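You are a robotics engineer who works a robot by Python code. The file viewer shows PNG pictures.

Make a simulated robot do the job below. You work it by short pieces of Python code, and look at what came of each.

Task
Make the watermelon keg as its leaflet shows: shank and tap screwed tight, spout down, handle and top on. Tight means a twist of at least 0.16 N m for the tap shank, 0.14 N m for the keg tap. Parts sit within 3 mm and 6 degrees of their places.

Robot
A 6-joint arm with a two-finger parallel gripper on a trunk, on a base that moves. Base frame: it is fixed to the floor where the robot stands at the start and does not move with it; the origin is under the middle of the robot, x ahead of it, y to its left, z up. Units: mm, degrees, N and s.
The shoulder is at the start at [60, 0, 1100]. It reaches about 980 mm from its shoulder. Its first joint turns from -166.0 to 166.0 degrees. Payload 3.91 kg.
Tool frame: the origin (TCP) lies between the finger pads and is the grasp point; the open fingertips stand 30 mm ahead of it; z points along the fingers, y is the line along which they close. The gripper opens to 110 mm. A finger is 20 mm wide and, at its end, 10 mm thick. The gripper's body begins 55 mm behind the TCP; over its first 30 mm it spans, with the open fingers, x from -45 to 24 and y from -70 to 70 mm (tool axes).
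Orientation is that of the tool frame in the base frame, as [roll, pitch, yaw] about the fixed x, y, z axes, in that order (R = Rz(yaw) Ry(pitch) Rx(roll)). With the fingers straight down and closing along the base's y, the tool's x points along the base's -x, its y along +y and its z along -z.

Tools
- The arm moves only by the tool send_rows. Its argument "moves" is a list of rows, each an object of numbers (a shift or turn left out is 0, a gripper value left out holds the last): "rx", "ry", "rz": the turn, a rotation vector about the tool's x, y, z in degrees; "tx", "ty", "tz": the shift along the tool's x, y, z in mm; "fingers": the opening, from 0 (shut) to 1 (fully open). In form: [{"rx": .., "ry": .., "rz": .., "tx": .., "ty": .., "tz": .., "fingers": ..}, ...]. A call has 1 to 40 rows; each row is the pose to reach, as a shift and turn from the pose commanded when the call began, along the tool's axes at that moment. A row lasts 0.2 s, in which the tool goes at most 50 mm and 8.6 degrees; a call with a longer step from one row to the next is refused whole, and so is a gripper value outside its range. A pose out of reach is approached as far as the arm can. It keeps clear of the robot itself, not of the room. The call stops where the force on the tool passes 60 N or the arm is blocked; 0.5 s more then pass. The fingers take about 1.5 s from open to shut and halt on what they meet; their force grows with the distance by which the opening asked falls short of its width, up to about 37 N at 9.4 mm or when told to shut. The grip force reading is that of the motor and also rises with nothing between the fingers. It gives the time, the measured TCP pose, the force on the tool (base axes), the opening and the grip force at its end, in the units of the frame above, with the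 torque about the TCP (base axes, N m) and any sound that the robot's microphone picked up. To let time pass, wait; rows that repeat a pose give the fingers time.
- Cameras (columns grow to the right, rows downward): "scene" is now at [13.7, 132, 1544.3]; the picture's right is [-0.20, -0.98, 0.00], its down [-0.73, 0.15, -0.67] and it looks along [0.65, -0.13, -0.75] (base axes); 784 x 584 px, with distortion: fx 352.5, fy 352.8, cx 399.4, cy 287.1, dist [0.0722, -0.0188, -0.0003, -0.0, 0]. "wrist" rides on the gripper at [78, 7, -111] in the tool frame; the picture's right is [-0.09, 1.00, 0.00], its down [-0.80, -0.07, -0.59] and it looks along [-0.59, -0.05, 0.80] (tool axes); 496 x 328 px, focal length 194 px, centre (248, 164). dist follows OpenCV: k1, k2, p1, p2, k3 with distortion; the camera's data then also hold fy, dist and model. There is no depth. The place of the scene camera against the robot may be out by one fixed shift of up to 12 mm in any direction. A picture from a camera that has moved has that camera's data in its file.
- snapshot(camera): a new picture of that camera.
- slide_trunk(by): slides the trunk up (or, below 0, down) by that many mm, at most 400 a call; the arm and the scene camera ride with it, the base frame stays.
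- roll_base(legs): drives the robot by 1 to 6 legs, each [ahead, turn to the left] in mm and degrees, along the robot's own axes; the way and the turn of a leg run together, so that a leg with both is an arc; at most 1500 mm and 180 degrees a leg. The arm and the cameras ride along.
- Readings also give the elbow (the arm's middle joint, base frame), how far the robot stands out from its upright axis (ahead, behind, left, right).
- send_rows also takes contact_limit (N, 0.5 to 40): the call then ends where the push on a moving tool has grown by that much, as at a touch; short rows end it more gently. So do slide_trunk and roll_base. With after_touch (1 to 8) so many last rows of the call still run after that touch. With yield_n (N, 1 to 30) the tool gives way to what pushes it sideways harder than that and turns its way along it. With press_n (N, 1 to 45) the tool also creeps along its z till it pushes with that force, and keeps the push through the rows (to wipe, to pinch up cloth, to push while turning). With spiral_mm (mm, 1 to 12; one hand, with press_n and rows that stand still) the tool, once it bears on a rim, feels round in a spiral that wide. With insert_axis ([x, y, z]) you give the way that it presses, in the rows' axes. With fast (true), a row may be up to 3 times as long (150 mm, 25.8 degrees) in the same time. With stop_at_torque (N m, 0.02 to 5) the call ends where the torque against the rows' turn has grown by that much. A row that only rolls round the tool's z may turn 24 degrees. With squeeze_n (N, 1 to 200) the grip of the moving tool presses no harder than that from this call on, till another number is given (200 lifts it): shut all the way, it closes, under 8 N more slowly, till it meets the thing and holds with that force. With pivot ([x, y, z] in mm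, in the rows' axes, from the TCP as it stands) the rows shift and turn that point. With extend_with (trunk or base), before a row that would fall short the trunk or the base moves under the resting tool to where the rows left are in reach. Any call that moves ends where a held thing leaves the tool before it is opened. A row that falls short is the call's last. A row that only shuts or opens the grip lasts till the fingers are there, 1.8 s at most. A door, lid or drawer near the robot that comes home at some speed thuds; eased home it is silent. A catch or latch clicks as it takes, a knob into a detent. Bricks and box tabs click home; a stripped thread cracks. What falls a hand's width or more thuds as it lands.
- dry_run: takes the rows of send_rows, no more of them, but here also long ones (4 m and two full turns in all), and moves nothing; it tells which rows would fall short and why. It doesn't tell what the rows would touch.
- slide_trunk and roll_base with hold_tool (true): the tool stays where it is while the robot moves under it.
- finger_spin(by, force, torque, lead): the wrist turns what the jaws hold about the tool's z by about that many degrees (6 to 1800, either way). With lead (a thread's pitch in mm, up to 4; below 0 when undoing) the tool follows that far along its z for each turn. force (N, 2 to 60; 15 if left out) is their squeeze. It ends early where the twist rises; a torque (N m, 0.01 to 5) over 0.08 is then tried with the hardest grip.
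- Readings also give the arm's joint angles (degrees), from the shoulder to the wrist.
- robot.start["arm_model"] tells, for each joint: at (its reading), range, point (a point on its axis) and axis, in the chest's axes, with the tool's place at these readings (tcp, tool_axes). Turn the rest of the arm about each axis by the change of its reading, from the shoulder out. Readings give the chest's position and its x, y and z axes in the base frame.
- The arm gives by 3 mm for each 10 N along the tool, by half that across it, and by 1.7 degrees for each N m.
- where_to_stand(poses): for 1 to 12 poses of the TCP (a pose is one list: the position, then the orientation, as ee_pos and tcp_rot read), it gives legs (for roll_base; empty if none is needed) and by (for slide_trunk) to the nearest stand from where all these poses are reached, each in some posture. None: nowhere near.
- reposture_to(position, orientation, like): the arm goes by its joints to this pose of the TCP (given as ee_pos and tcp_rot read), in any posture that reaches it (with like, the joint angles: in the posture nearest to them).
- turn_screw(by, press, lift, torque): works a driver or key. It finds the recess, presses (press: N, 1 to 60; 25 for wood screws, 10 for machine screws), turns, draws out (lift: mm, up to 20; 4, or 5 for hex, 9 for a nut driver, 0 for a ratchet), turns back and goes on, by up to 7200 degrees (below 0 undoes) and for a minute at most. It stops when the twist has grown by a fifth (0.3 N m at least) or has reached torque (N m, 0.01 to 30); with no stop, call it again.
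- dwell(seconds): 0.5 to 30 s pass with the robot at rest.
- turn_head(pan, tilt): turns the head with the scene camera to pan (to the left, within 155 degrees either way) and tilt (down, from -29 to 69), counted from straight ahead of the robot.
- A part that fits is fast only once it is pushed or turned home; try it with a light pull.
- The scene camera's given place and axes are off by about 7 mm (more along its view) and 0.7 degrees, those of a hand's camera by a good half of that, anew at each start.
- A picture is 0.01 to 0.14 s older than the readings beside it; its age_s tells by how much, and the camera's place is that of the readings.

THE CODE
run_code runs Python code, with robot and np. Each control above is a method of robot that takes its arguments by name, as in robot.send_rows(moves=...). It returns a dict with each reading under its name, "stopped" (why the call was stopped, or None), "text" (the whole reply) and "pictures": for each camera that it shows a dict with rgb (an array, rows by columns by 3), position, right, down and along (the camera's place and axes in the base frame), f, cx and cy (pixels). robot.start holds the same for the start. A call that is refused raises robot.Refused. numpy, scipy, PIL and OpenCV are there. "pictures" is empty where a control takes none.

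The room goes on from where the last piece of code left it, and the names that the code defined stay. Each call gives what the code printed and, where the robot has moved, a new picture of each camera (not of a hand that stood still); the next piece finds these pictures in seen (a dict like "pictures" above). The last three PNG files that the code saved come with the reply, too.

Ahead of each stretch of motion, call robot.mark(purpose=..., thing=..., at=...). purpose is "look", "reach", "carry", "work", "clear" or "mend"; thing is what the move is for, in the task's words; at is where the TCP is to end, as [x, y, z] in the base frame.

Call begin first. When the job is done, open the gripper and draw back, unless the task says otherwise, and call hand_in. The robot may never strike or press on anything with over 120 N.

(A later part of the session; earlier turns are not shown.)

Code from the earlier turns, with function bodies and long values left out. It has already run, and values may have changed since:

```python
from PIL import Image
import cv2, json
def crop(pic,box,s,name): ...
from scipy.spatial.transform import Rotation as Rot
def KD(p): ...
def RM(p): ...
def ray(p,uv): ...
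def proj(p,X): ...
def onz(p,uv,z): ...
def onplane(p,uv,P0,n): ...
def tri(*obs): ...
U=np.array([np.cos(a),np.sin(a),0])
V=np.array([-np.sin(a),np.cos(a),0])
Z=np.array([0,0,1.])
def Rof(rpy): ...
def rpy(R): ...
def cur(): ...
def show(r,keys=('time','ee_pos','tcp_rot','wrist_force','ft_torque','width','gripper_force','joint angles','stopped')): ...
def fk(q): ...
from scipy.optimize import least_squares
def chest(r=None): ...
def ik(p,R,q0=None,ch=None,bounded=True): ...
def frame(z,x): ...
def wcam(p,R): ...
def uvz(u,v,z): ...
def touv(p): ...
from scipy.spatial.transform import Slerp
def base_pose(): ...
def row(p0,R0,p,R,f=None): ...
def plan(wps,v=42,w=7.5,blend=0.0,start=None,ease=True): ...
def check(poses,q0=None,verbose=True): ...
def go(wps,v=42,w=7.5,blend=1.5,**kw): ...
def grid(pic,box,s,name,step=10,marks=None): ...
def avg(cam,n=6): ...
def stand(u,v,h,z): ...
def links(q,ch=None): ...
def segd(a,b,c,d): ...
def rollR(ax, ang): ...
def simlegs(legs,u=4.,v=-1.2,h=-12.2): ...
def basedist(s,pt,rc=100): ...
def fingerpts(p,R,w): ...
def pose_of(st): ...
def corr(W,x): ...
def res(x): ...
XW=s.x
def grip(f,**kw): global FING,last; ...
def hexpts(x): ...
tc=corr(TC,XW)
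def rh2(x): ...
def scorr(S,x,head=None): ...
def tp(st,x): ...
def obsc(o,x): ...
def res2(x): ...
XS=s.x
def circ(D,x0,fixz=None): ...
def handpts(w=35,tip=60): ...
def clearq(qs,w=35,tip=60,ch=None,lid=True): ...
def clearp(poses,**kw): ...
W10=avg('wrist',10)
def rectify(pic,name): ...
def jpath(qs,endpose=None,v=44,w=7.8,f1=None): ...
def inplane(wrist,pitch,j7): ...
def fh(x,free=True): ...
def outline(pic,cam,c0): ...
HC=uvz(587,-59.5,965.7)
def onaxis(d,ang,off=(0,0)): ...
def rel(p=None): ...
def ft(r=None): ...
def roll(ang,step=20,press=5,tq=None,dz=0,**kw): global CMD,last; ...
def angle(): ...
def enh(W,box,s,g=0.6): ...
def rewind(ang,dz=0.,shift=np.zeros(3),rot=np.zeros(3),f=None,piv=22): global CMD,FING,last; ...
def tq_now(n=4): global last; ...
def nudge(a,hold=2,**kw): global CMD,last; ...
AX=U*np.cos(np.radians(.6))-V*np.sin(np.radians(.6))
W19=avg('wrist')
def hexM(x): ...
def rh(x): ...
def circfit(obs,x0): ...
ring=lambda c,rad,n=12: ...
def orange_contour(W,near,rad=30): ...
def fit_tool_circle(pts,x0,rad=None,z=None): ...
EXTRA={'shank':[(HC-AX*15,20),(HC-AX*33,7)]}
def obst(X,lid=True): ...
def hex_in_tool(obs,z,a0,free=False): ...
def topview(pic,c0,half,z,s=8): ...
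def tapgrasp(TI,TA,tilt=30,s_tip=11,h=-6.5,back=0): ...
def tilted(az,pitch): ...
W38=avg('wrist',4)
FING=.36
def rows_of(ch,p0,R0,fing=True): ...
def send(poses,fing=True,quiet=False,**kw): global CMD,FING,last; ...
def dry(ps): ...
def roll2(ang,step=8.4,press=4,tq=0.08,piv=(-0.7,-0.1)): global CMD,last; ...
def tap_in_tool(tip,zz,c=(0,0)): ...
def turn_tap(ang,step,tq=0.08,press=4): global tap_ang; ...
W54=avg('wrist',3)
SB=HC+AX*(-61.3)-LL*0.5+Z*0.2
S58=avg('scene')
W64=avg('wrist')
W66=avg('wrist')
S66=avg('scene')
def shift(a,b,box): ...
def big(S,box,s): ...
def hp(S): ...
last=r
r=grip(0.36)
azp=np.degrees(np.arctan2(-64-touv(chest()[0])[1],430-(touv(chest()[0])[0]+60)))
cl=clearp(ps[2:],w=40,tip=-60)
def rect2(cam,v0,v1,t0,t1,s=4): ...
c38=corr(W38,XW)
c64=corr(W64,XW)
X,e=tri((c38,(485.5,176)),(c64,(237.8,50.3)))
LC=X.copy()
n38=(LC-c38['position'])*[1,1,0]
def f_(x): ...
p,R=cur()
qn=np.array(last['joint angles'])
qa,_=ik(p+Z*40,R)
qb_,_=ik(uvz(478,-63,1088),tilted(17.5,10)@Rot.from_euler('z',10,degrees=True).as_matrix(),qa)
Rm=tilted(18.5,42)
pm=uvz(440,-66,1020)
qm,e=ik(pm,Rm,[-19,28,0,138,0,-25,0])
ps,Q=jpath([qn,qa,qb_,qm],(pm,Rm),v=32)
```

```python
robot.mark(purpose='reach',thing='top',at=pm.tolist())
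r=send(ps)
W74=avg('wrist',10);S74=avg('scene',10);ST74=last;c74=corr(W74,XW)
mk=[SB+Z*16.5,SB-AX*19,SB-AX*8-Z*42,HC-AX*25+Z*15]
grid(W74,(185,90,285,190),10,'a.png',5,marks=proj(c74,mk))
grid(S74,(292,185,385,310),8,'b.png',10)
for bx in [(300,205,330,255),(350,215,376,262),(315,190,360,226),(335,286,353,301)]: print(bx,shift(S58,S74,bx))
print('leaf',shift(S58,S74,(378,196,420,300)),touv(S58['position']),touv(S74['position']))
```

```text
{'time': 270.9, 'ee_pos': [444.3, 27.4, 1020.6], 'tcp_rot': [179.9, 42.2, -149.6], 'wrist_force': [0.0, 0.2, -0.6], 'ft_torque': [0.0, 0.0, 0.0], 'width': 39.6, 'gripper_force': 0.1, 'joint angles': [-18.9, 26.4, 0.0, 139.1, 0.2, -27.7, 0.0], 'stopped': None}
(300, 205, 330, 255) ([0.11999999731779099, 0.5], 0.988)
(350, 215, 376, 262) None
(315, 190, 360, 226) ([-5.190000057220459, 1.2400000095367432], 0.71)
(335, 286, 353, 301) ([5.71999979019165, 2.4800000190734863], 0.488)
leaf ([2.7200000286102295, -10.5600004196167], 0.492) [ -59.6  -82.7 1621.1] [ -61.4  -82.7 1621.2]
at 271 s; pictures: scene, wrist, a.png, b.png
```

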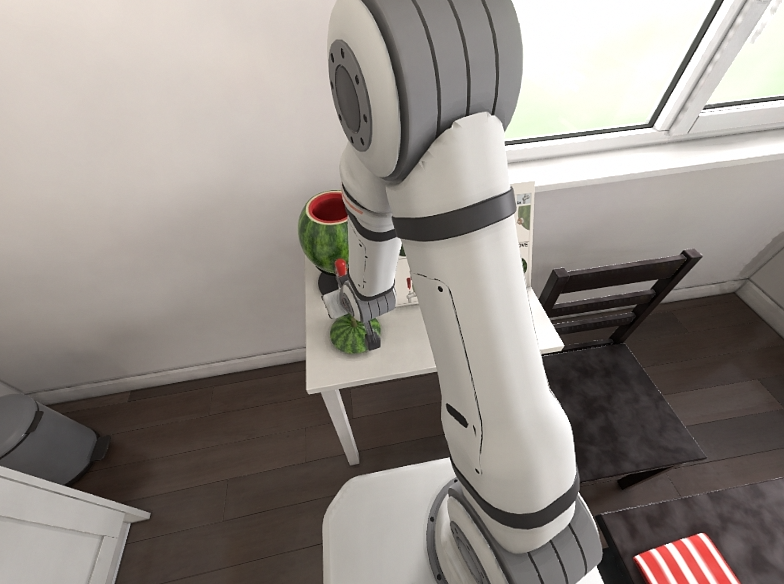

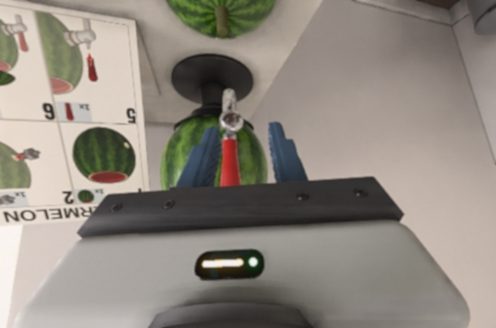

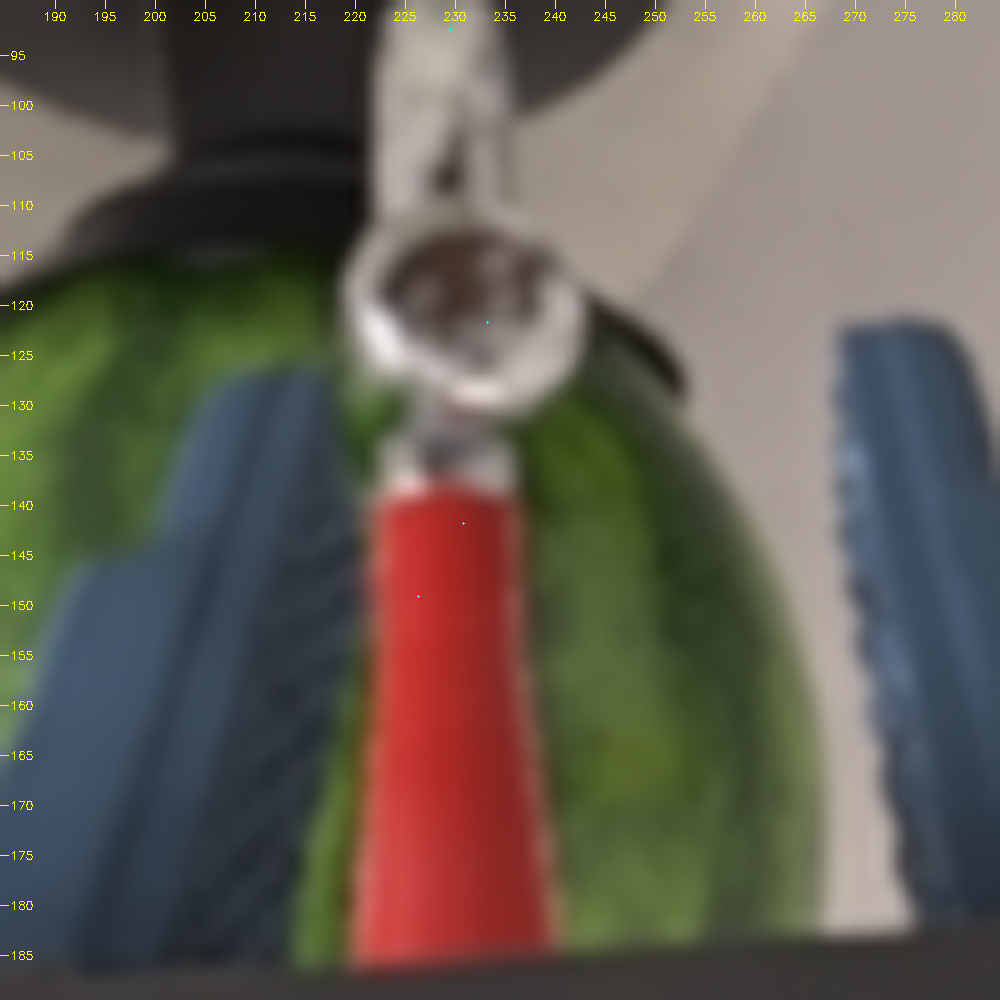

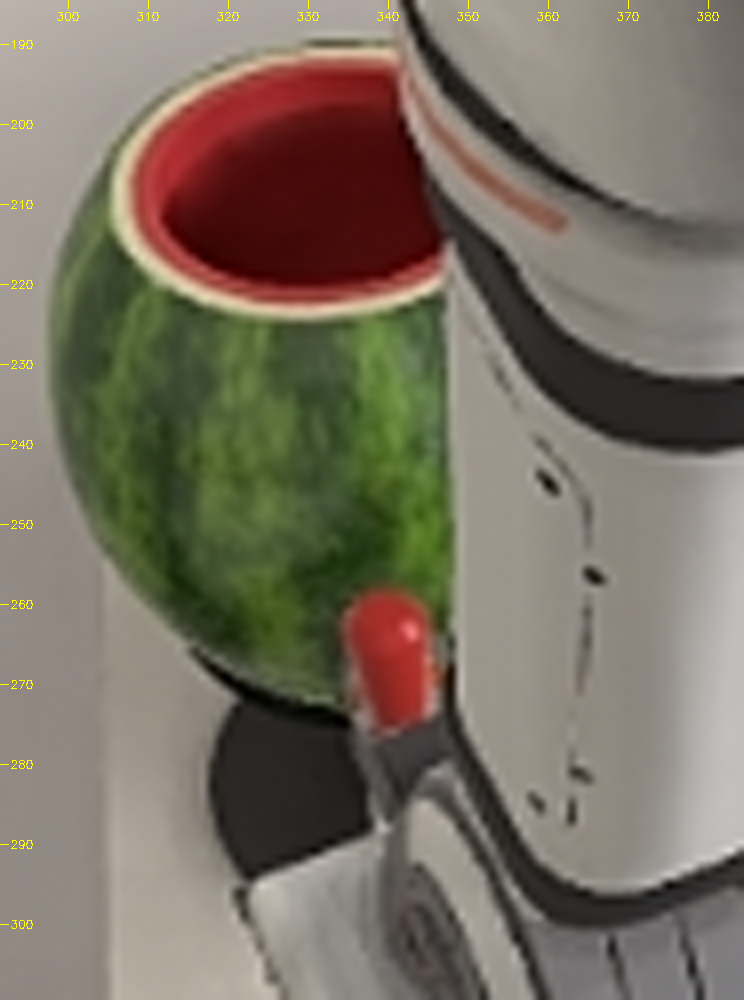

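```python
for nm,bx in dict(foot=(314,276,326,290),tableL=(300,370,325,398),tex=(308,228,345,256),tex2=(315,240,345,257),rim=(303,192,340,227),silh=(295,215,306,250),chair=(640,246,704,300)).items():
    print(nm,shift(hp(S58),hp(S74),bx),shift(S58,S74,bx))
print('S58->S66 ref',shift(S58,S66,(300,370,325,398)),'nose',shift(S58,S66,(335,286,353,301)),'foot',shift(S58,S66,(314,276,326,290)))
```

```text
foot ([0.07000000029802322, -0.30000001192092896], 0.981) ([0.07999999821186066, -0.3799999952316284], 0.975)
tableL ([0.05000000074505806, -0.44999998807907104], 0.971) ([0.009999999776482582, -0.4000000059604645], 0.973)
tex ([0.3100000023841858, 0.4399999976158142], 0.887) ([0.36000001430511475, 0.4399999976158142], 0.867)
tex2 ([0.3400000035762787, 0.3700000047683716], 0.815) ([0.4099999964237213, 0.5600000023841858], 0.841)
rim ([-0.27000001072883606, 0.23999999463558197], 0.949) ([-0.18000000715255737, 0.3799999952316284], 0.974)
silh ([0.1899999976158142, 0.2199999988079071], 0.971) ([0.20000000298023224, 0.05999999865889549], 0.99)
chair ([-0.2800000011920929, -0.23000000417232513], 0.972) ([-0.30000001192092896, -0.2199999988079071], 0.988)
S58->S66 ref ([-0.09000000357627869, -0.41999998688697815], 0.976) nose ([-0.07000000029802322, -0.38999998569488525], 0.935) foot ([0.07999999821186066, -0.47999998927116394], 0.958)
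at 271 s; pictures: none, as the robot has not moved
```

```python
def azim(p):
    c,C=chest();d=np.array(p)-(c+C@np.array([60,0,0]));return np.degrees(np.arctan2(d@V,d@U))
LS=uvz(489.4,-69.2,857);Rg=tilted(azim(LS),40);pg=LS-Rg[:,2]*23;pp=pg-Rg[:,2]*42
ps=plan([(pp,Rg,0.33)],v=36);cl=clearp(ps,w=40,tip=-60);print(cl)
robot.mark(purpose='reach',thing='top',at=pg.tolist())
r=send(ps)
W75=avg('wrist');ST75=last;c75=corr(W75,XW)
grid(W75,(160,60,330,190),6,'a.png',10,marks=proj(c75,ring(uvz(489.4,-69.2,867),8)+ring(uvz(489.4,-69.2,812.5),67.5,24)+[uvz(489.4,-69.2,843)]))
```

```text
n 5 qmin [-18.6  29.3 134.1  -0.2 -39.6  -0.    0. ] qmax [-16.9  45.6 138.6   0.  -29.5   0.1   0. ] end [-16.9  45.6 134.1   0.  -39.6  -0.    0. ] maxstep [0.6 5.3 1.4 0.1 3.7 0. ]
{'melon': 105, 'leaf': 129, 'table': 77, 'wall': 424, 'lid': 33, 'shank': 76, 'tapm': 39, 'handle': 43, 'arm_melon': 208, 'arm_leaf': 278, 'arm_table': 440, 'arm_wall': 525, 'arm_lid': 179, 'arm_shank': 191, 'arm_tapm': 152, 'arm_handle': 140}
{'time': 272.4, 'ee_pos': [455.8, 13.8, 906.6], 'tcp_rot': [179.8, 40.5, -151.8], 'wrist_force': [0.1, 0.0, -0.1], 'ft_torque': [0.02, 0.01, 0.02], 'width': 37.1, 'gripper_force': 0.0, 'joint angles': [-16.8, 45.6, 0.0, 134.5, -0.1, -40.5, 0.2], 'stopped': None}
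at 272 s; pictures: scene, wrist, a.png
```

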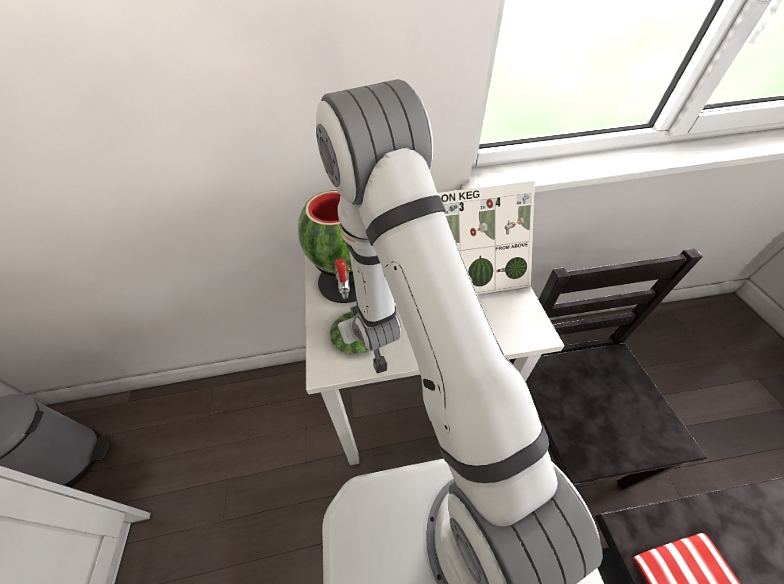

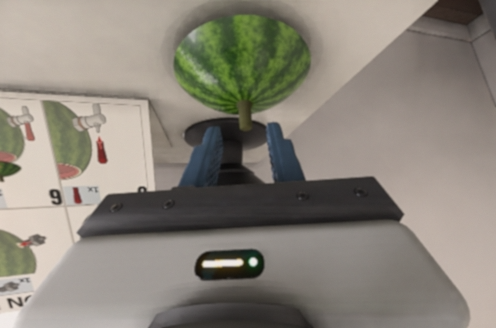

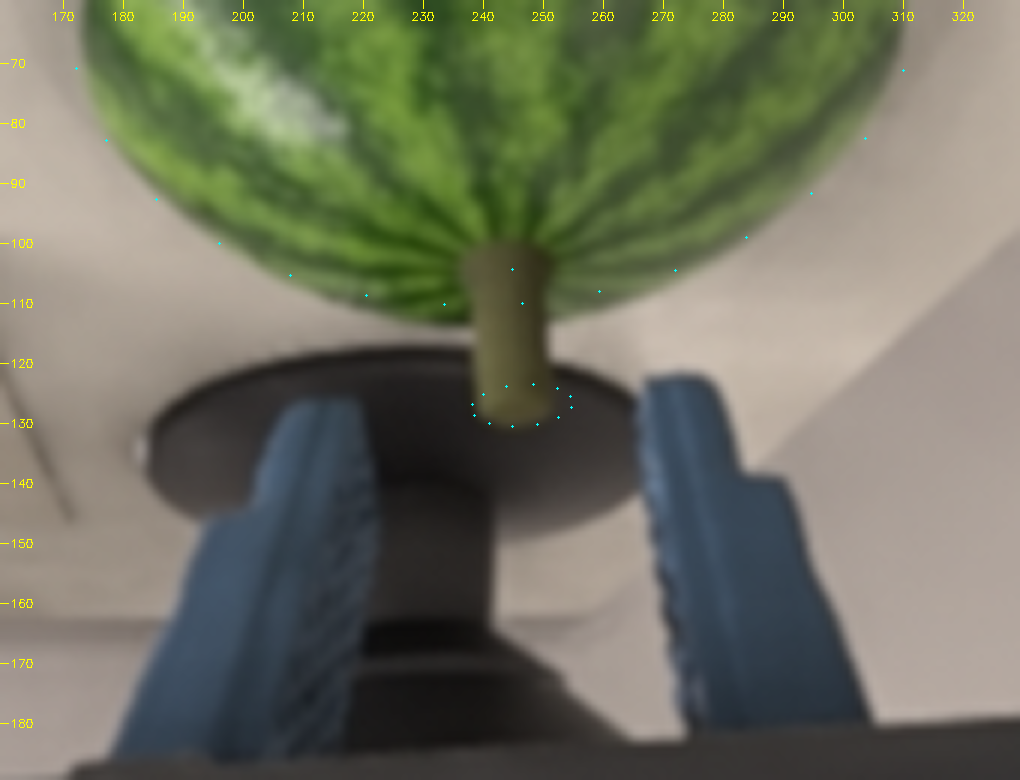

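```python
p,R=cur();y_=onplane(tc,(245,120),R.T@(LS-p),np.array([0,0,1.]))[1];print(y_,R.T@(LS-p))
pg2=pg+R[:,1]*(y_-(R.T@(LS-p))[1])
CMD=None
r=go([(pg2,Rg)],v=14,contact_limit=4)
W76=avg('wrist',4);ST76=last
r=grip(0,squeeze_n=28)
W77=avg('wrist');ST77=last;PG=cur()
p,R=cur();CMD=None
robot.mark(purpose='carry',thing='top',at=(p+Z*22-U*15).tolist())
r=go([(p+Z*12,R),(p+Z*24-U*15,R)],v=12,blend=.5)
W78=avg('wrist');ST78=last
print('lid in hand moved',shift(W77,W78,(185,40,300,115)))
grid(W78,(140,0,350,190),5,'a.png',10)
```

```text
0.3036102290606202 [-0.6  1.6 65.7]
{'time': 274.7, 'ee_pos': [481.6, 28.5, 875.8], 'tcp_rot': [-179.8, 39.7, -151.5], 'wrist_force': [-0.2, 0.5, -0.5], 'ft_torque': [0.03, 0.0, -0.04], 'width': 37.1, 'gripper_force': 0.1, 'joint angles': [-17.0, 51.0, 0.0, 127.7, 0.4, -38.4, -0.2], 'stopped': None}
{'time': 276.1, 'ee_pos': [482.0, 29.0, 876.0], 'tcp_rot': [-179.9, 39.7, -151.1], 'wrist_force': [-0.1, -0.7, 0.8], 'ft_torque': [0.03, 0.01, 0.0], 'width': 11.8, 'gripper_force': 24.6, 'joint angles': [-16.8, 51.0, 0.0, 127.6, -0.2, -38.3, -0.1], 'stopped': None}
{'time': 277.2, 'ee_pos': [466.4, 26.4, 898.9], 'tcp_rot': [-179.9, 39.6, -151.1], 'wrist_force': [0.2, 0.3, -2.9], 'ft_torque': [0.0, 0.02, -0.03], 'width': 11.7, 'gripper_force': 24.0, 'joint angles': [-17.6, 46.8, 0.0, 131.5, 0.7, -37.9, -0.3], 'stopped': None}
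lid in hand moved ([-0.1599999964237213, 0.12999999523162842], 0.985)
at 277 s; pictures: scene, wrist, a.png
```

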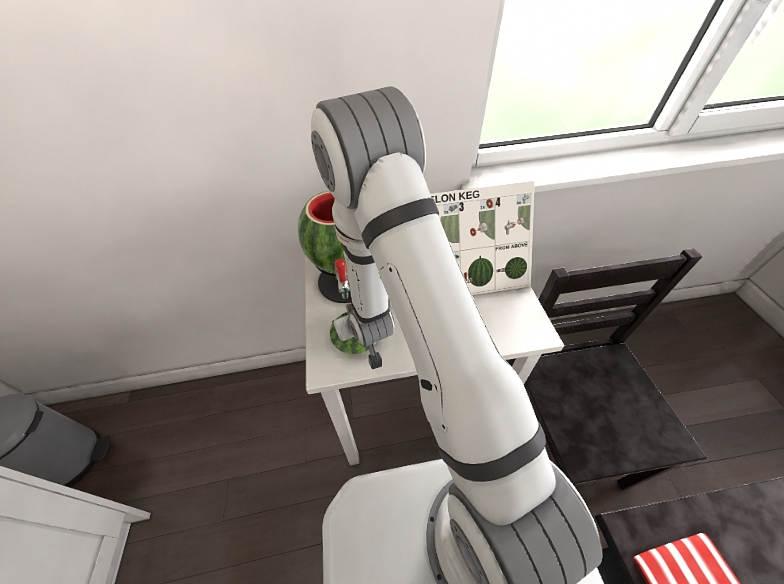

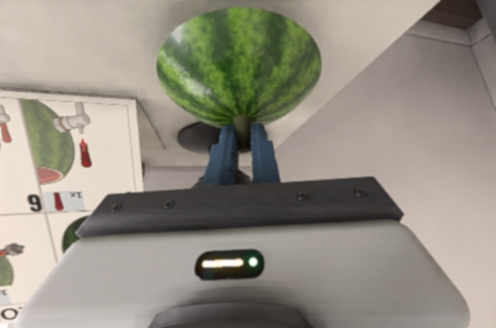

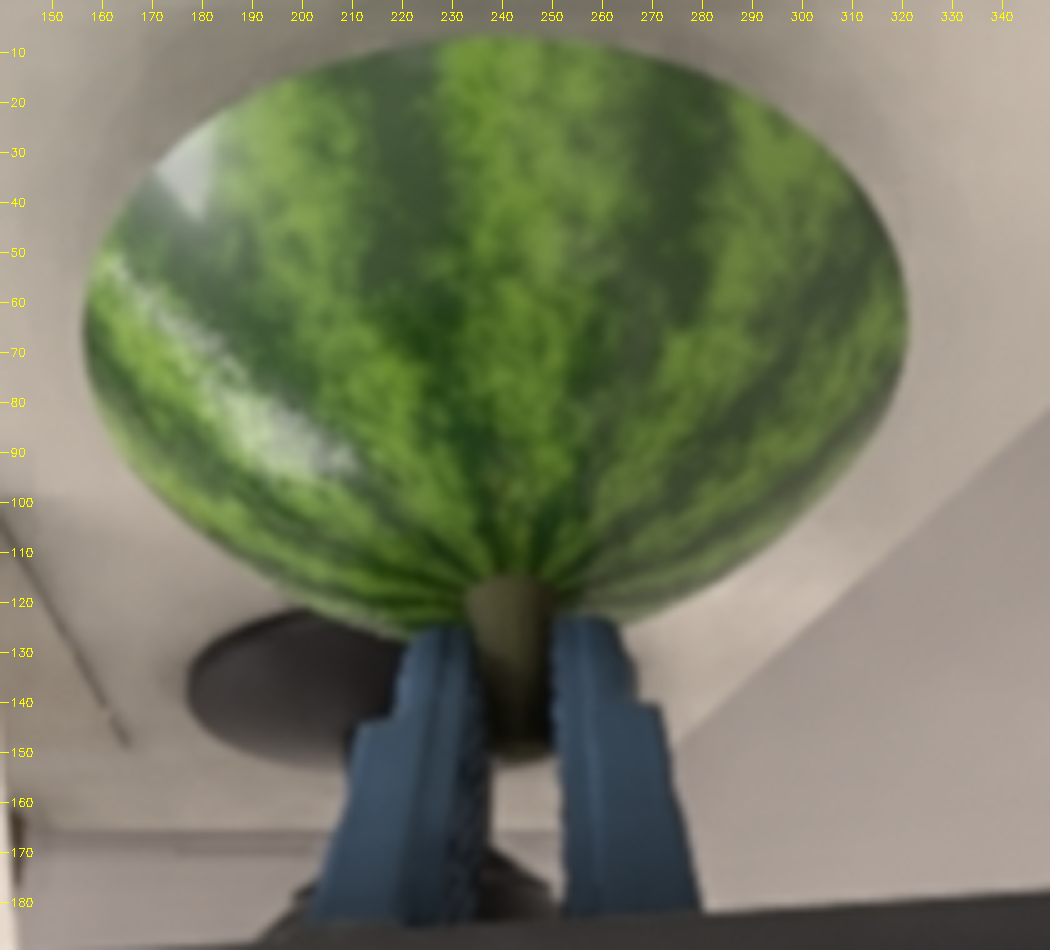

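```python
pG,RG=PG;nT=RG.T@Z;P0T=RG.T@(np.array([pG[0],pG[1],812.5])-pG)
rim_px=[(156.3,66),(161,48),(171,33),(190,19.5),(215,10),(243,6.5),(270,11),(295,22.5),(311,38),(321.3,62)]
Xr=np.array([pG+RG@onplane(tc,uv,P0T,nT) for uv in rim_px])
s=least_squares(lambda x:np.linalg.norm(Xr[:,:2]-x[:2],axis=1)-x[2],[*Xr.mean(0)[:2],67]);print(touv([*s.x[:2],0]),s.x[2],np.round(s.fun,1))
LT_=RG.T@(np.array([*s.x[:2],812.5])-pG);print('lid centre in tool',LT_)
azG=np.degrees(np.arctan2(RG[:,2]@V,RG[:,2]@U));print(azG,azim(pG))
def lidpose(c):
    Rr=Rot.from_euler('z',azim(c)-azim(pG+RG@LT_),degrees=True).as_matrix()@RG
    return np.array(c)-Rr@LT_,Rr
p,R=base_pose();c0=p+R@LT_;print(touv(c0))
MC=uvz(682,-61.3,1074)
cs=[uvz(420,-76,848),uvz(412,-78,940),uvz(414,-78,1075),uvz(450,-74,1118),uvz(600,-64,1120),MC+Z*36]
raw=plan([(c,R) for c in cs],v=38,blend=1.0,start=(c0,R))
ps=[(*lidpose(c),0.) for c,_,_ in raw]
o=check(ps);Q=[np.insert(q[:6],2,0) for q in o];print(clearq(Q,w=12,tip=20,lid=False))
an=np.linspace(0,2*np.pi,36)
def lidpts(c): return np.array([c+rad*(U*np.cos(a)+V*np.sin(a))+Z*h for a in an for rad,h in((67.5,0),(50,-12.5),(25,-12.5),(45,18),(20,29))])
best={}
for c,_,_ in raw:
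    for k,v in obst(lidpts(c),False).items(): best[k]=min(best.get(k,1e9),round(v))
print(best)
for (c,_,_),q in zip(raw,Q): print(touv(c),q)
print(dry(ps))
```

```text
[488.  -70.4   0. ] 62.87232574314875 [-0.  -0.3  0.1 -0.   0.2  0.5  0.1 -0.3 -0.7  0.5]
lid centre in tool [31.9 -0.  56. ]
16.543448824530728 16.25362487899234
[473.  -70.4 836.5]
n 17 qmin [-18.4   3.5  91.6  -2.4 -41.7 -65.2   0. ] qmax [-13.   45.9 144.7  64.8  17.2   2.    0. ] end [-13.   31.5  91.6   0.8  17.2  -1.1   0. ] maxstep [ 0.8  7.   6.8 67.2  7.3 67.2]
{'melon': 40, 'leaf': 130, 'table': 74, 'wall': 207, 'shank': 107, 'tapm': 56, 'handle': 80, 'arm_melon': 184, 'arm_leaf': 266, 'arm_table': 440, 'arm_wall': 305, 'arm_shank': 192, 'arm_tapm': 154, 'arm_handle': 142}
{'melon': -2, 'leaf': 70, 'table': 28, 'wall': 158, 'shank': 69, 'tapm': 26, 'handle': 34}
[455.2 -72.3 840.4] [-17.5  45.9   0.  134.4  -0.4 -40.   -0.1]
[429.2 -75.2 856.5] [-18.1  42.7   0.  139.3  -0.4 -41.7  -0.1]
[416.9 -76.8 884.9] [-18.4  37.2   0.  142.5  -0.4 -39.4  -0.1]
[414.  -77.5 921.3] [-18.4  30.2   0.  144.1  -0.5 -34.   -0. ]
[412.6 -77.9 957.9] [-18.4  23.2   0.  144.7  -0.6 -27.6   0.1]
[412.8 -78.  994.5] [-18.4  16.6   0.  144.3  -0.7 -20.6   0.3]
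[ 413.3  -78.  1031.1] [-18.4  10.4   0.  143.2  -1.1 -13.3   0.7]
[ 418.5  -77.5 1066. ] [-18.2   5.6   0.  140.8  -2.4  -6.2   2. ]
[ 433.9  -75.9 1096.1] [-17.9   3.5   0.  136.7  64.8   0.3 -65.2]
[ 461.9  -73.4 1113.4] [-17.2   4.9   0.  131.3   3.5   4.1  -4. ]
[ 496.2  -70.9 1118.6] [-16.4   8.6   0.  125.5   2.3   6.2  -2.7]
[ 532.7  -68.5 1119.1] [-15.6  12.9   0.  119.5   1.8   7.9  -2.2]
[ 569.2  -66.1 1119.5] [-14.9  17.2   0.  113.1   1.4  10.   -1.8]
[ 605.7  -64.1 1118.2] [-14.3  21.6   0.  106.6   1.1  12.1  -1.5]
[ 642.   -62.6 1114.9] [-13.7  26.2   0.   99.7   0.9  14.4  -1.3]
[ 669.3  -61.7 1111.6] [-13.2  29.8   0.   94.3   0.8  16.2  -1.2]
[ 682.   -61.3 1110. ] [-13.   31.5   0.   91.6   0.8  17.2  -1.1]
every row is in reach
at 277 s; pictures: scene, wrist
```

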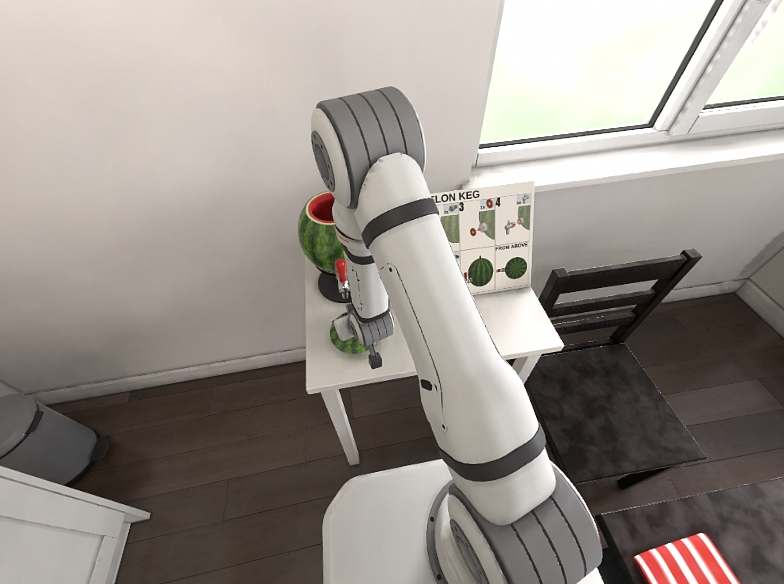

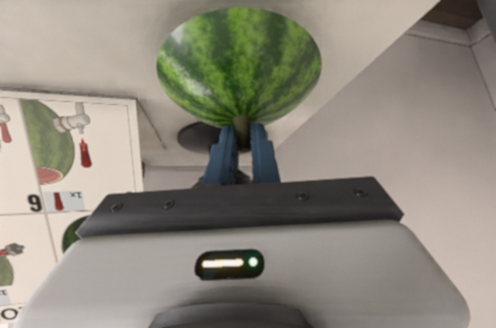

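```python
hG=U*np.cos(np.radians(azG))+V*np.sin(np.radians(azG));LT_=LT_+RG.T@(hG*1.0)
def lidpose(c):
    Rr=Rot.from_euler('z',azim(c)-azG,degrees=True).as_matrix()@RG
    return np.array(c)-Rr@LT_,Rr
p,R=base_pose();c0=p+R@LT_
cs[-1]=MC+Z*34
bestp=None
for v in (34,35,36,37,38,39):
    raw=plan([(c,R) for c in cs],v=v,blend=1.0,start=(c0,R));ps=[(*lidpose(c),0.) for c,_,_ in raw];o=check(ps,verbose=False)
    m=np.abs(o[:,4]).min()
    if bestp is None or m>bestp[0]: bestp=(m,v,ps,np.abs(o[:,3]).max())
print(bestp[0],bestp[1],bestp[3]);ps=bestp[2]
d=dry(ps);print(d);assert d.startswith('every')
robot.mark(purpose='carry',thing='top',at=lidpose(MC)[0].tolist())
r=send(ps)
W79=avg('wrist');S79=avg('scene');ST79=last;c79=corr(W79,XW)
p,R=cur();print(touv(p+R@LT_),'lid in hand moved',shift(W78,W79,(185,40,300,115)))
grid(W79,(110,0,370,150),4.5,'a.png',10,marks=proj(c79,ring(MC,65,36)))
grid(S79,(290,140,390,290),7,'b.png',10)
```

```text
2.116321895470647 35 0.33763638975784543
every row is in reach
{'time': 281.5, 'ee_pos': [668.5, 80.3, 1170.3], 'tcp_rot': [-179.6, 39.6, -155.0], 'wrist_force': [-0.1, -0.1, -3.2], 'ft_torque': [0.03, 0.0, 0.01], 'width': 11.7, 'gripper_force': 23.8, 'joint angles': [-13.3, 31.5, 0.0, 92.1, -1.4, 16.7, 1.3], 'stopped': None}
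[ 682.2  -60.5 1106.8] lid in hand moved ([-0.15000000596046448, -0.44999998807907104], 0.876)
at 282 s; pictures: scene, wrist, a.png, b.png
```

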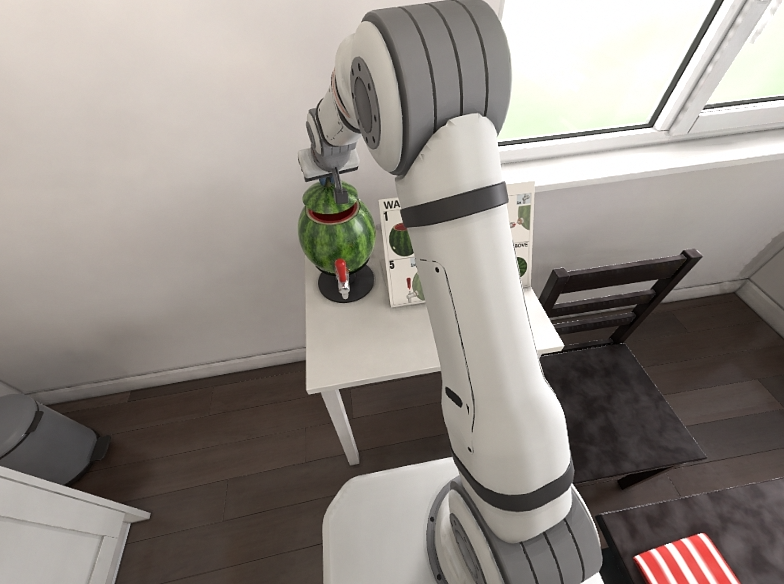

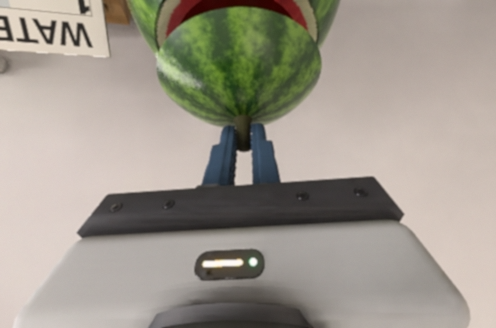

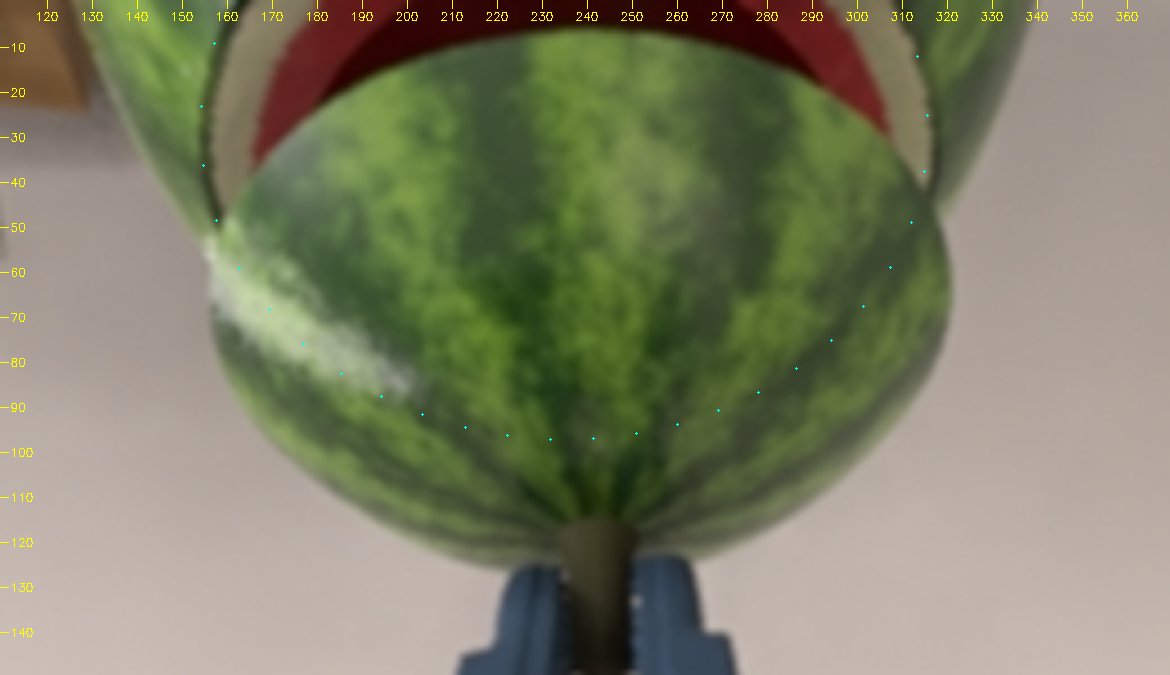

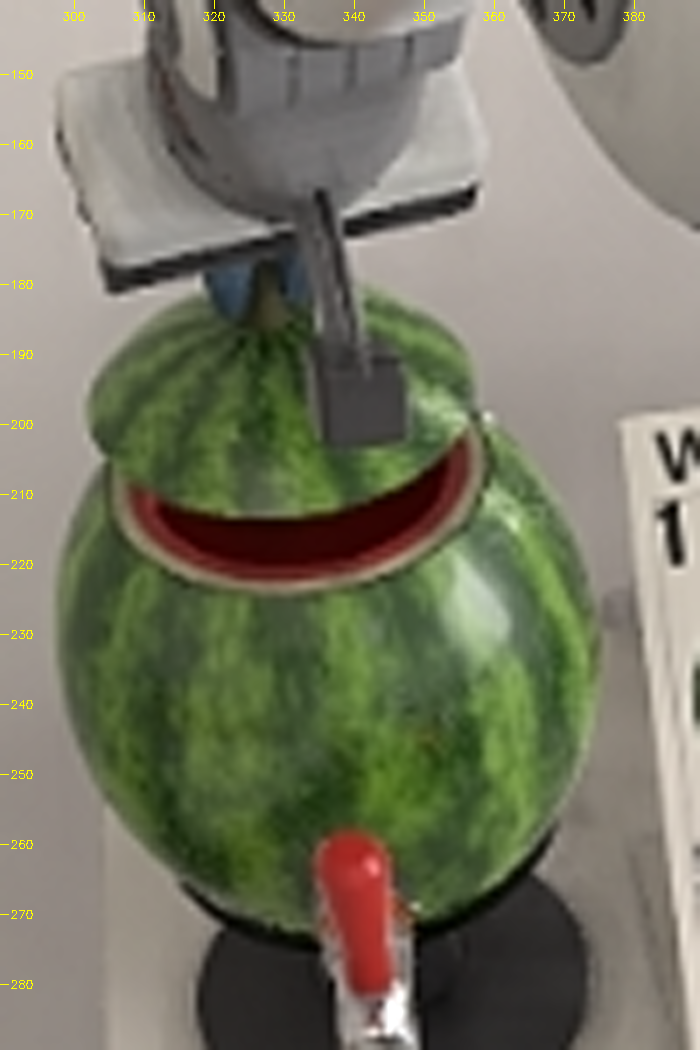

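```python
print(cur()); print(LT_, MC, touv(MC), CMD, FING)
print({k:v for k,v in last.items() if k not in ('pictures','text')})
```

```text
(array([ 668.5,   80.3, 1170.3]), array([[-0.7, -0.4,  0.6],
       [-0.3,  0.9,  0.3],
       [-0.6, -0. , -0.8]]))
[31.2 -0.  56.6] [ 679.6   84.2 1074. ] [ 682.   -61.3 1074. ] (array([ 668.4,   79.2, 1171.5]), array([[-0.7, -0.4,  0.6],
       [-0.3,  0.9,  0.3],
       [-0.6, -0. , -0.8]])) 0.0
{'stopped': None, 'time': 281.5, 'ee_pos': [668.5, 80.3, 1170.3], 'tcp_rot': [-179.6, 39.6, -155.0], 'wrist_force': [-0.1, -0.1, -3.2], 'ft_torque': [0.03, 0.0, 0.01], 'width': 11.7, 'gripper_force': 23.8, 'joint angles': [-13.3, 31.5, 0.0, 92.1, -1.4, 16.7, 1.3], 'elbow': [249.4, -114.2, 1501.2], "joints allow a turn about the tool's z of": [170.0, -170.0], 'trunk travel left (down, up)': [-605.0, 5.0], 'robot x, y, heading': [-24.6, -227.4, 11.9], 'stands out': [772.0, 260.0, 263.0, 263.0], 'chest position': [-27.0, -227.2, 1180.3], 'chest axes': [[0.9793, 0.2026, -0.0004], [-0.2026, 0.9793, -0.0001], [0.0003, 0.0002, 1.0]], 'head pan, tilt': [-10.0, 49.9]}
at 282 s; pictures: none, as the robot has not moved
```

```python
W80=avg('wrist',4); S80=avg('scene',4)
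c80=corr(W80,XW); s80=scorr(S80,XS)
print(proj(s80,MC))
from PIL import Image
Image.fromarray(np.clip(W80['rgb'],0,255).astype(np.uint8)).resize((1488,984),Image.LANCZOS).save('w80.png')
Image.fromarray(np.clip(S80['rgb'],0,255).astype(np.uint8)).resize((1568,1168),Image.LANCZOS).save('s80.png')
```

```text
[[332.9 206.5]]
at 282 s; pictures: w80.png, s80.png
```

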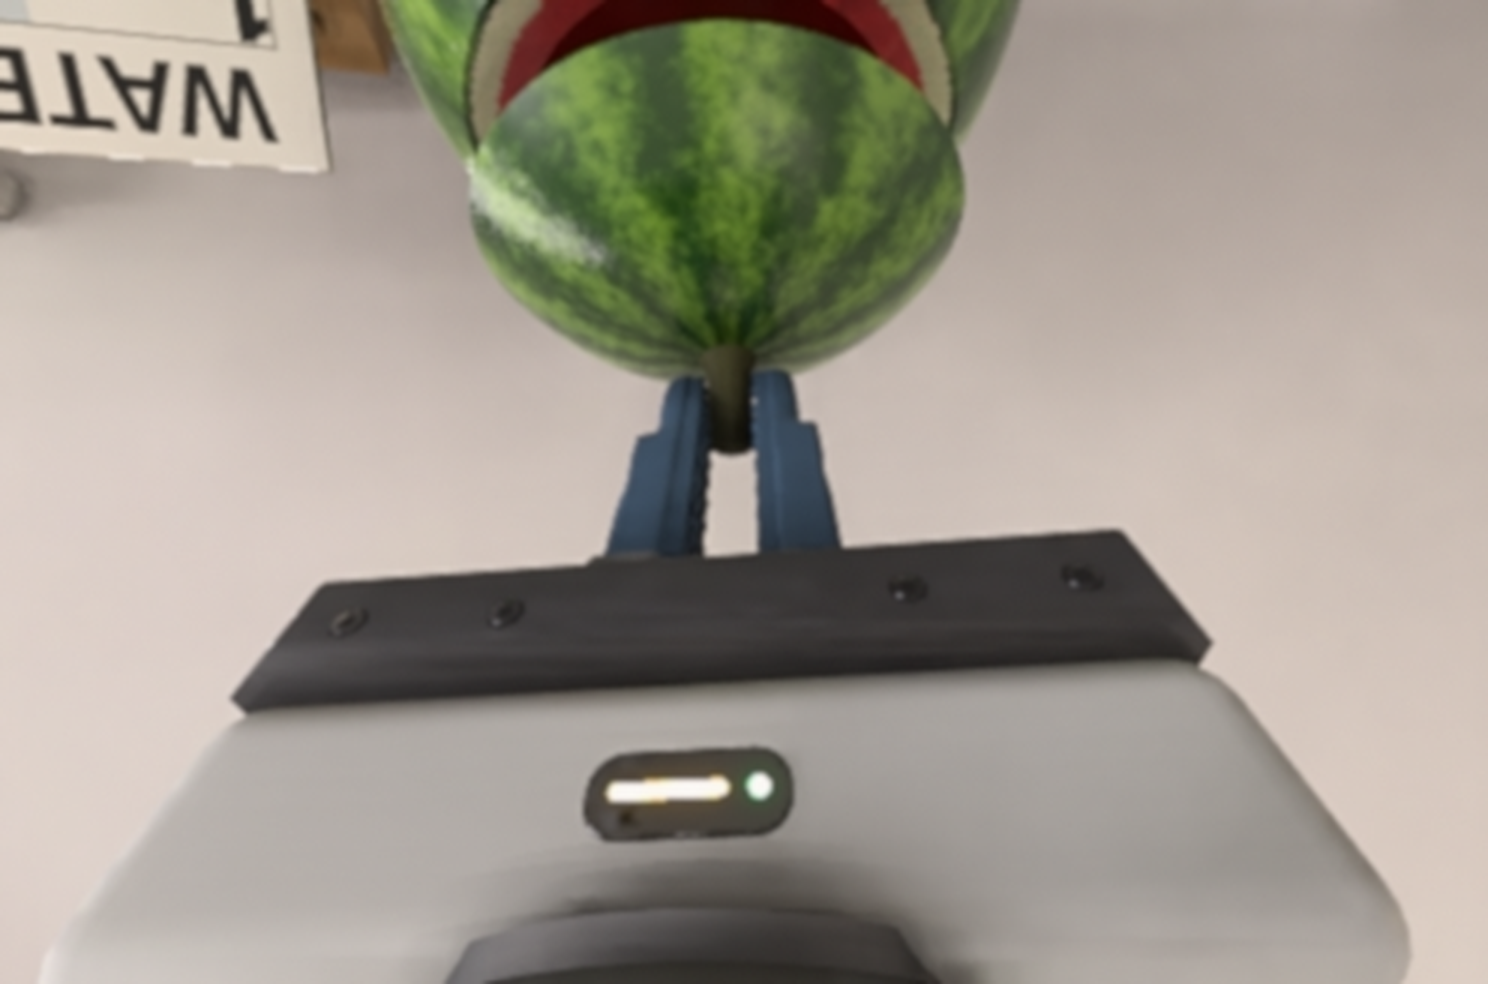

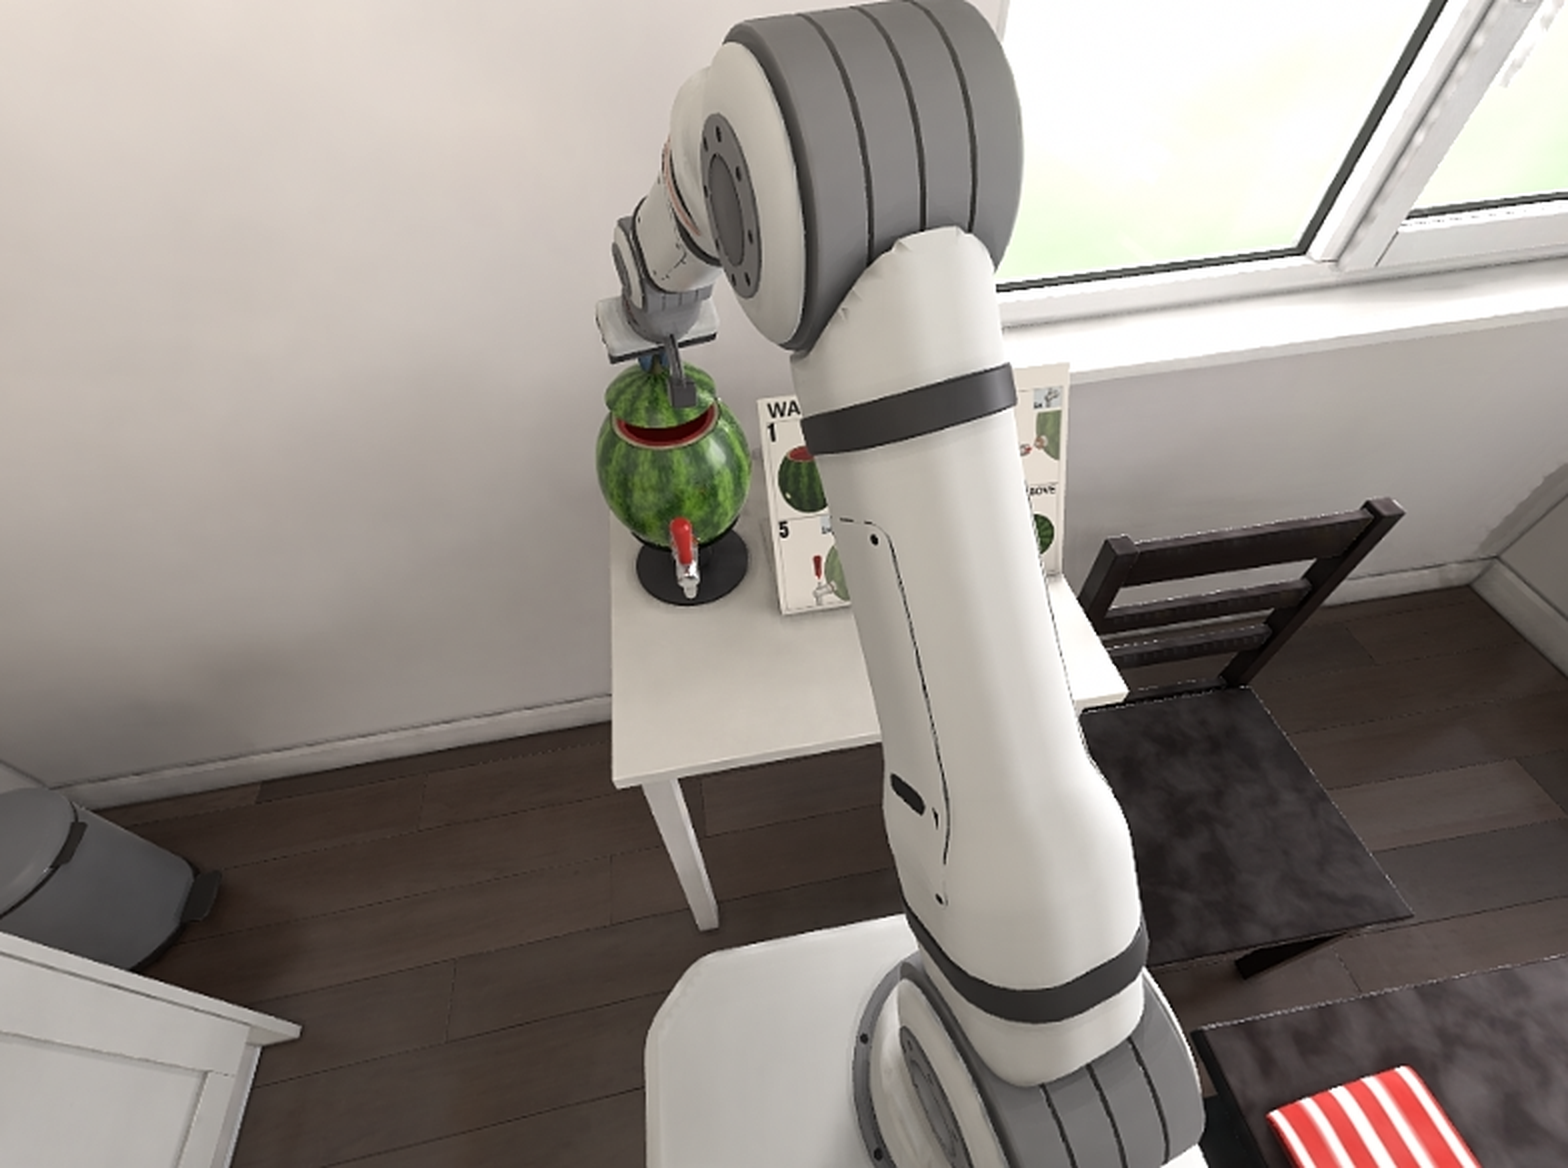

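```python
p,R=cur()
lc=p+R@LT_
print(touv(lc), touv(CMD[0]+CMD[1]@LT_))
mk=np.vstack([proj(c80,np.array(ring(MC,65.5,72))),proj(c80,np.array(ring(lc,64.5,72)))])
grid(c80,(130,0,350,140),6,'w80g.png',10,mk)
mk=np.vstack([proj(s80,np.array(ring(MC,65.5,48))),proj(s80,np.array(ring(lc,64.5,48)))])
grid(s80,(285,160,385,310),8,'s80g.png',10,mk)
```

```text
[ 682.2  -60.5 1106.8] [ 682.   -61.3 1108. ]
at 282 s; pictures: w80g.png, s80g.png
```

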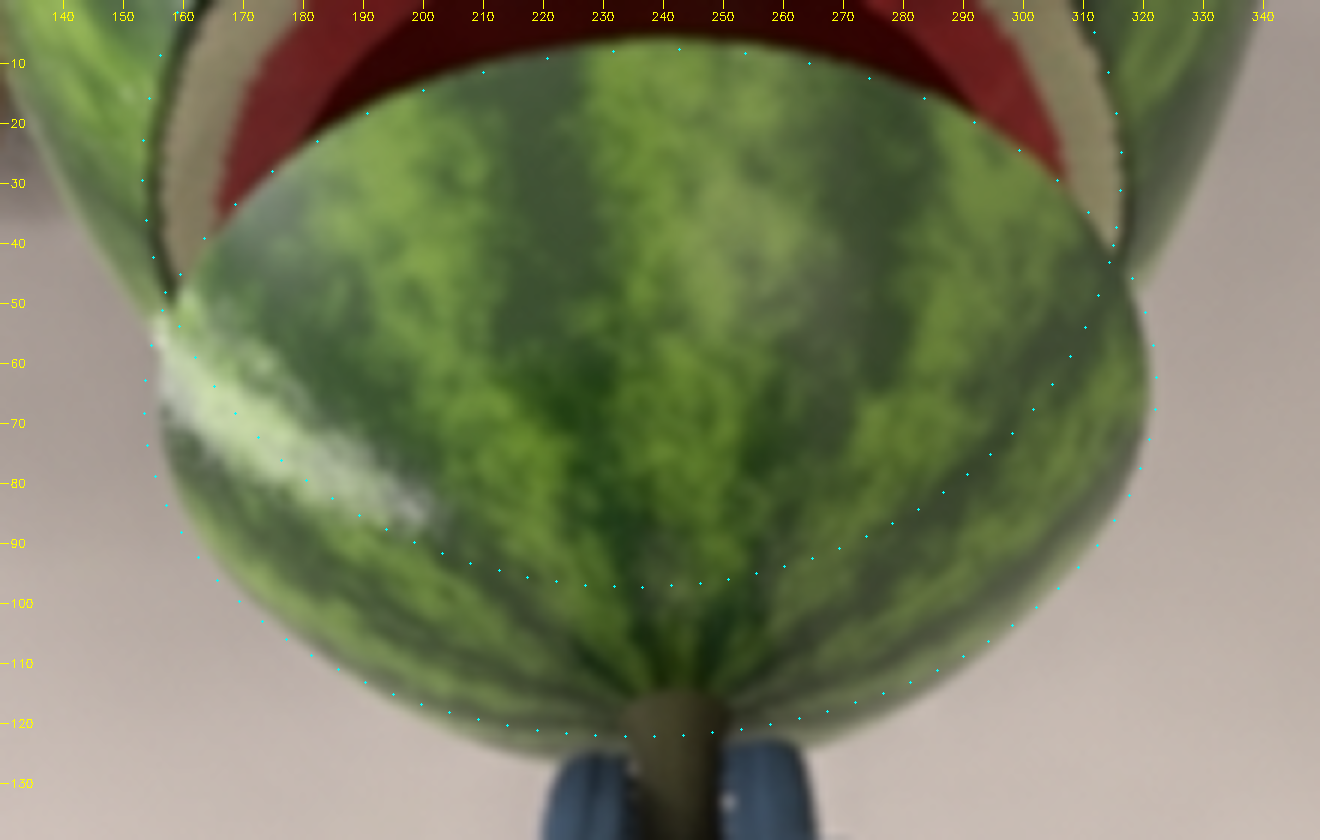

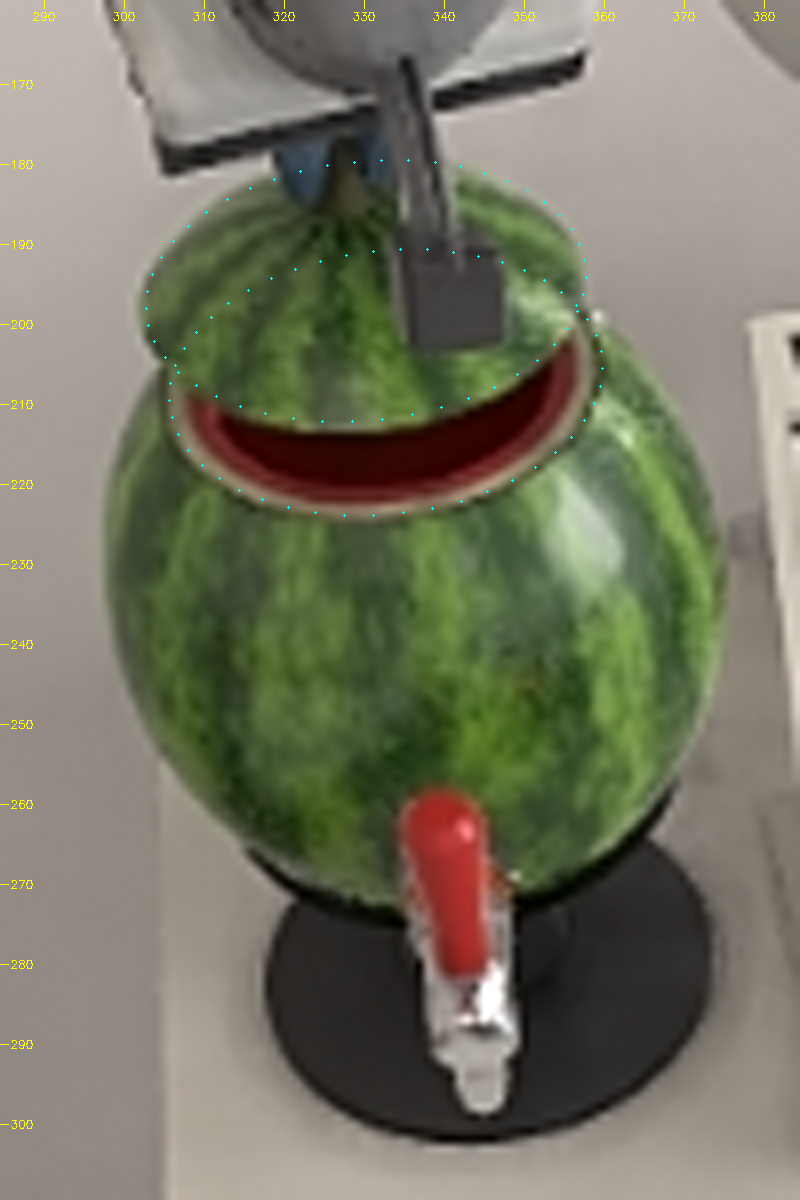

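```python
from scipy.ndimage import map_coordinates, gaussian_filter
from scipy.optimize import least_squares
im=W80['rgb'].astype(float)
def prof(row,x0,x1): 
    xs=np.arange(x0,x1,0.1); return xs,np.stack([map_coordinates(im[...,k],[np.full_like(xs,row),xs],order=3) for k in range(3)],1)
def edge(xs,y,sign):
    g=np.gradient(y)*sign; i=np.argmax(g[5:-5])+5; return xs[i]
outer=[];inner=[]
for row in range(1,44,2):
    xs,c=prof(row,151,168); outer.append((edge(xs,c[:,0],+1),row))
    if row<38:
        xs,c=prof(row,308 if row>8 else 305,323); outer.append((edge(xs,c[:,0],-1),row))
    if row<32:
        xs,c=prof(row,164,182); inner.append((edge(xs,c[:,1],-1),row))
    if row<26:
        xs,c=prof(row,292,311); inner.append((edge(xs,c[:,1],+1),row))
outer=np.array(outer);inner=np.array(inner)
def fitc(px,z):
    P=np.array([touv(onz(c80,q,z)) if False else touv(np.ravel(onz(c80,q[0],q[1],z))) for q in px])
    f=lambda x:np.hypot(P[:,0]-x[0],P[:,1]-x[1])-x[2]
    r=least_squares(f,[682,-61,60],loss='soft_l1',f_scale=.3);return r.x,np.std(r.fun)
try:
    for z in (1072,1074,1076):
        print(z,fitc(outer,z),fitc(inner,z))
except Exception as e: print(e)
grid(c80,(130,0,350,70),6,'w80e.png',10,np.vstack([outer,inner]))
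```

```text
onz() takes 3 positional arguments but 4 were given
at 282 s; pictures: w80e.png
```

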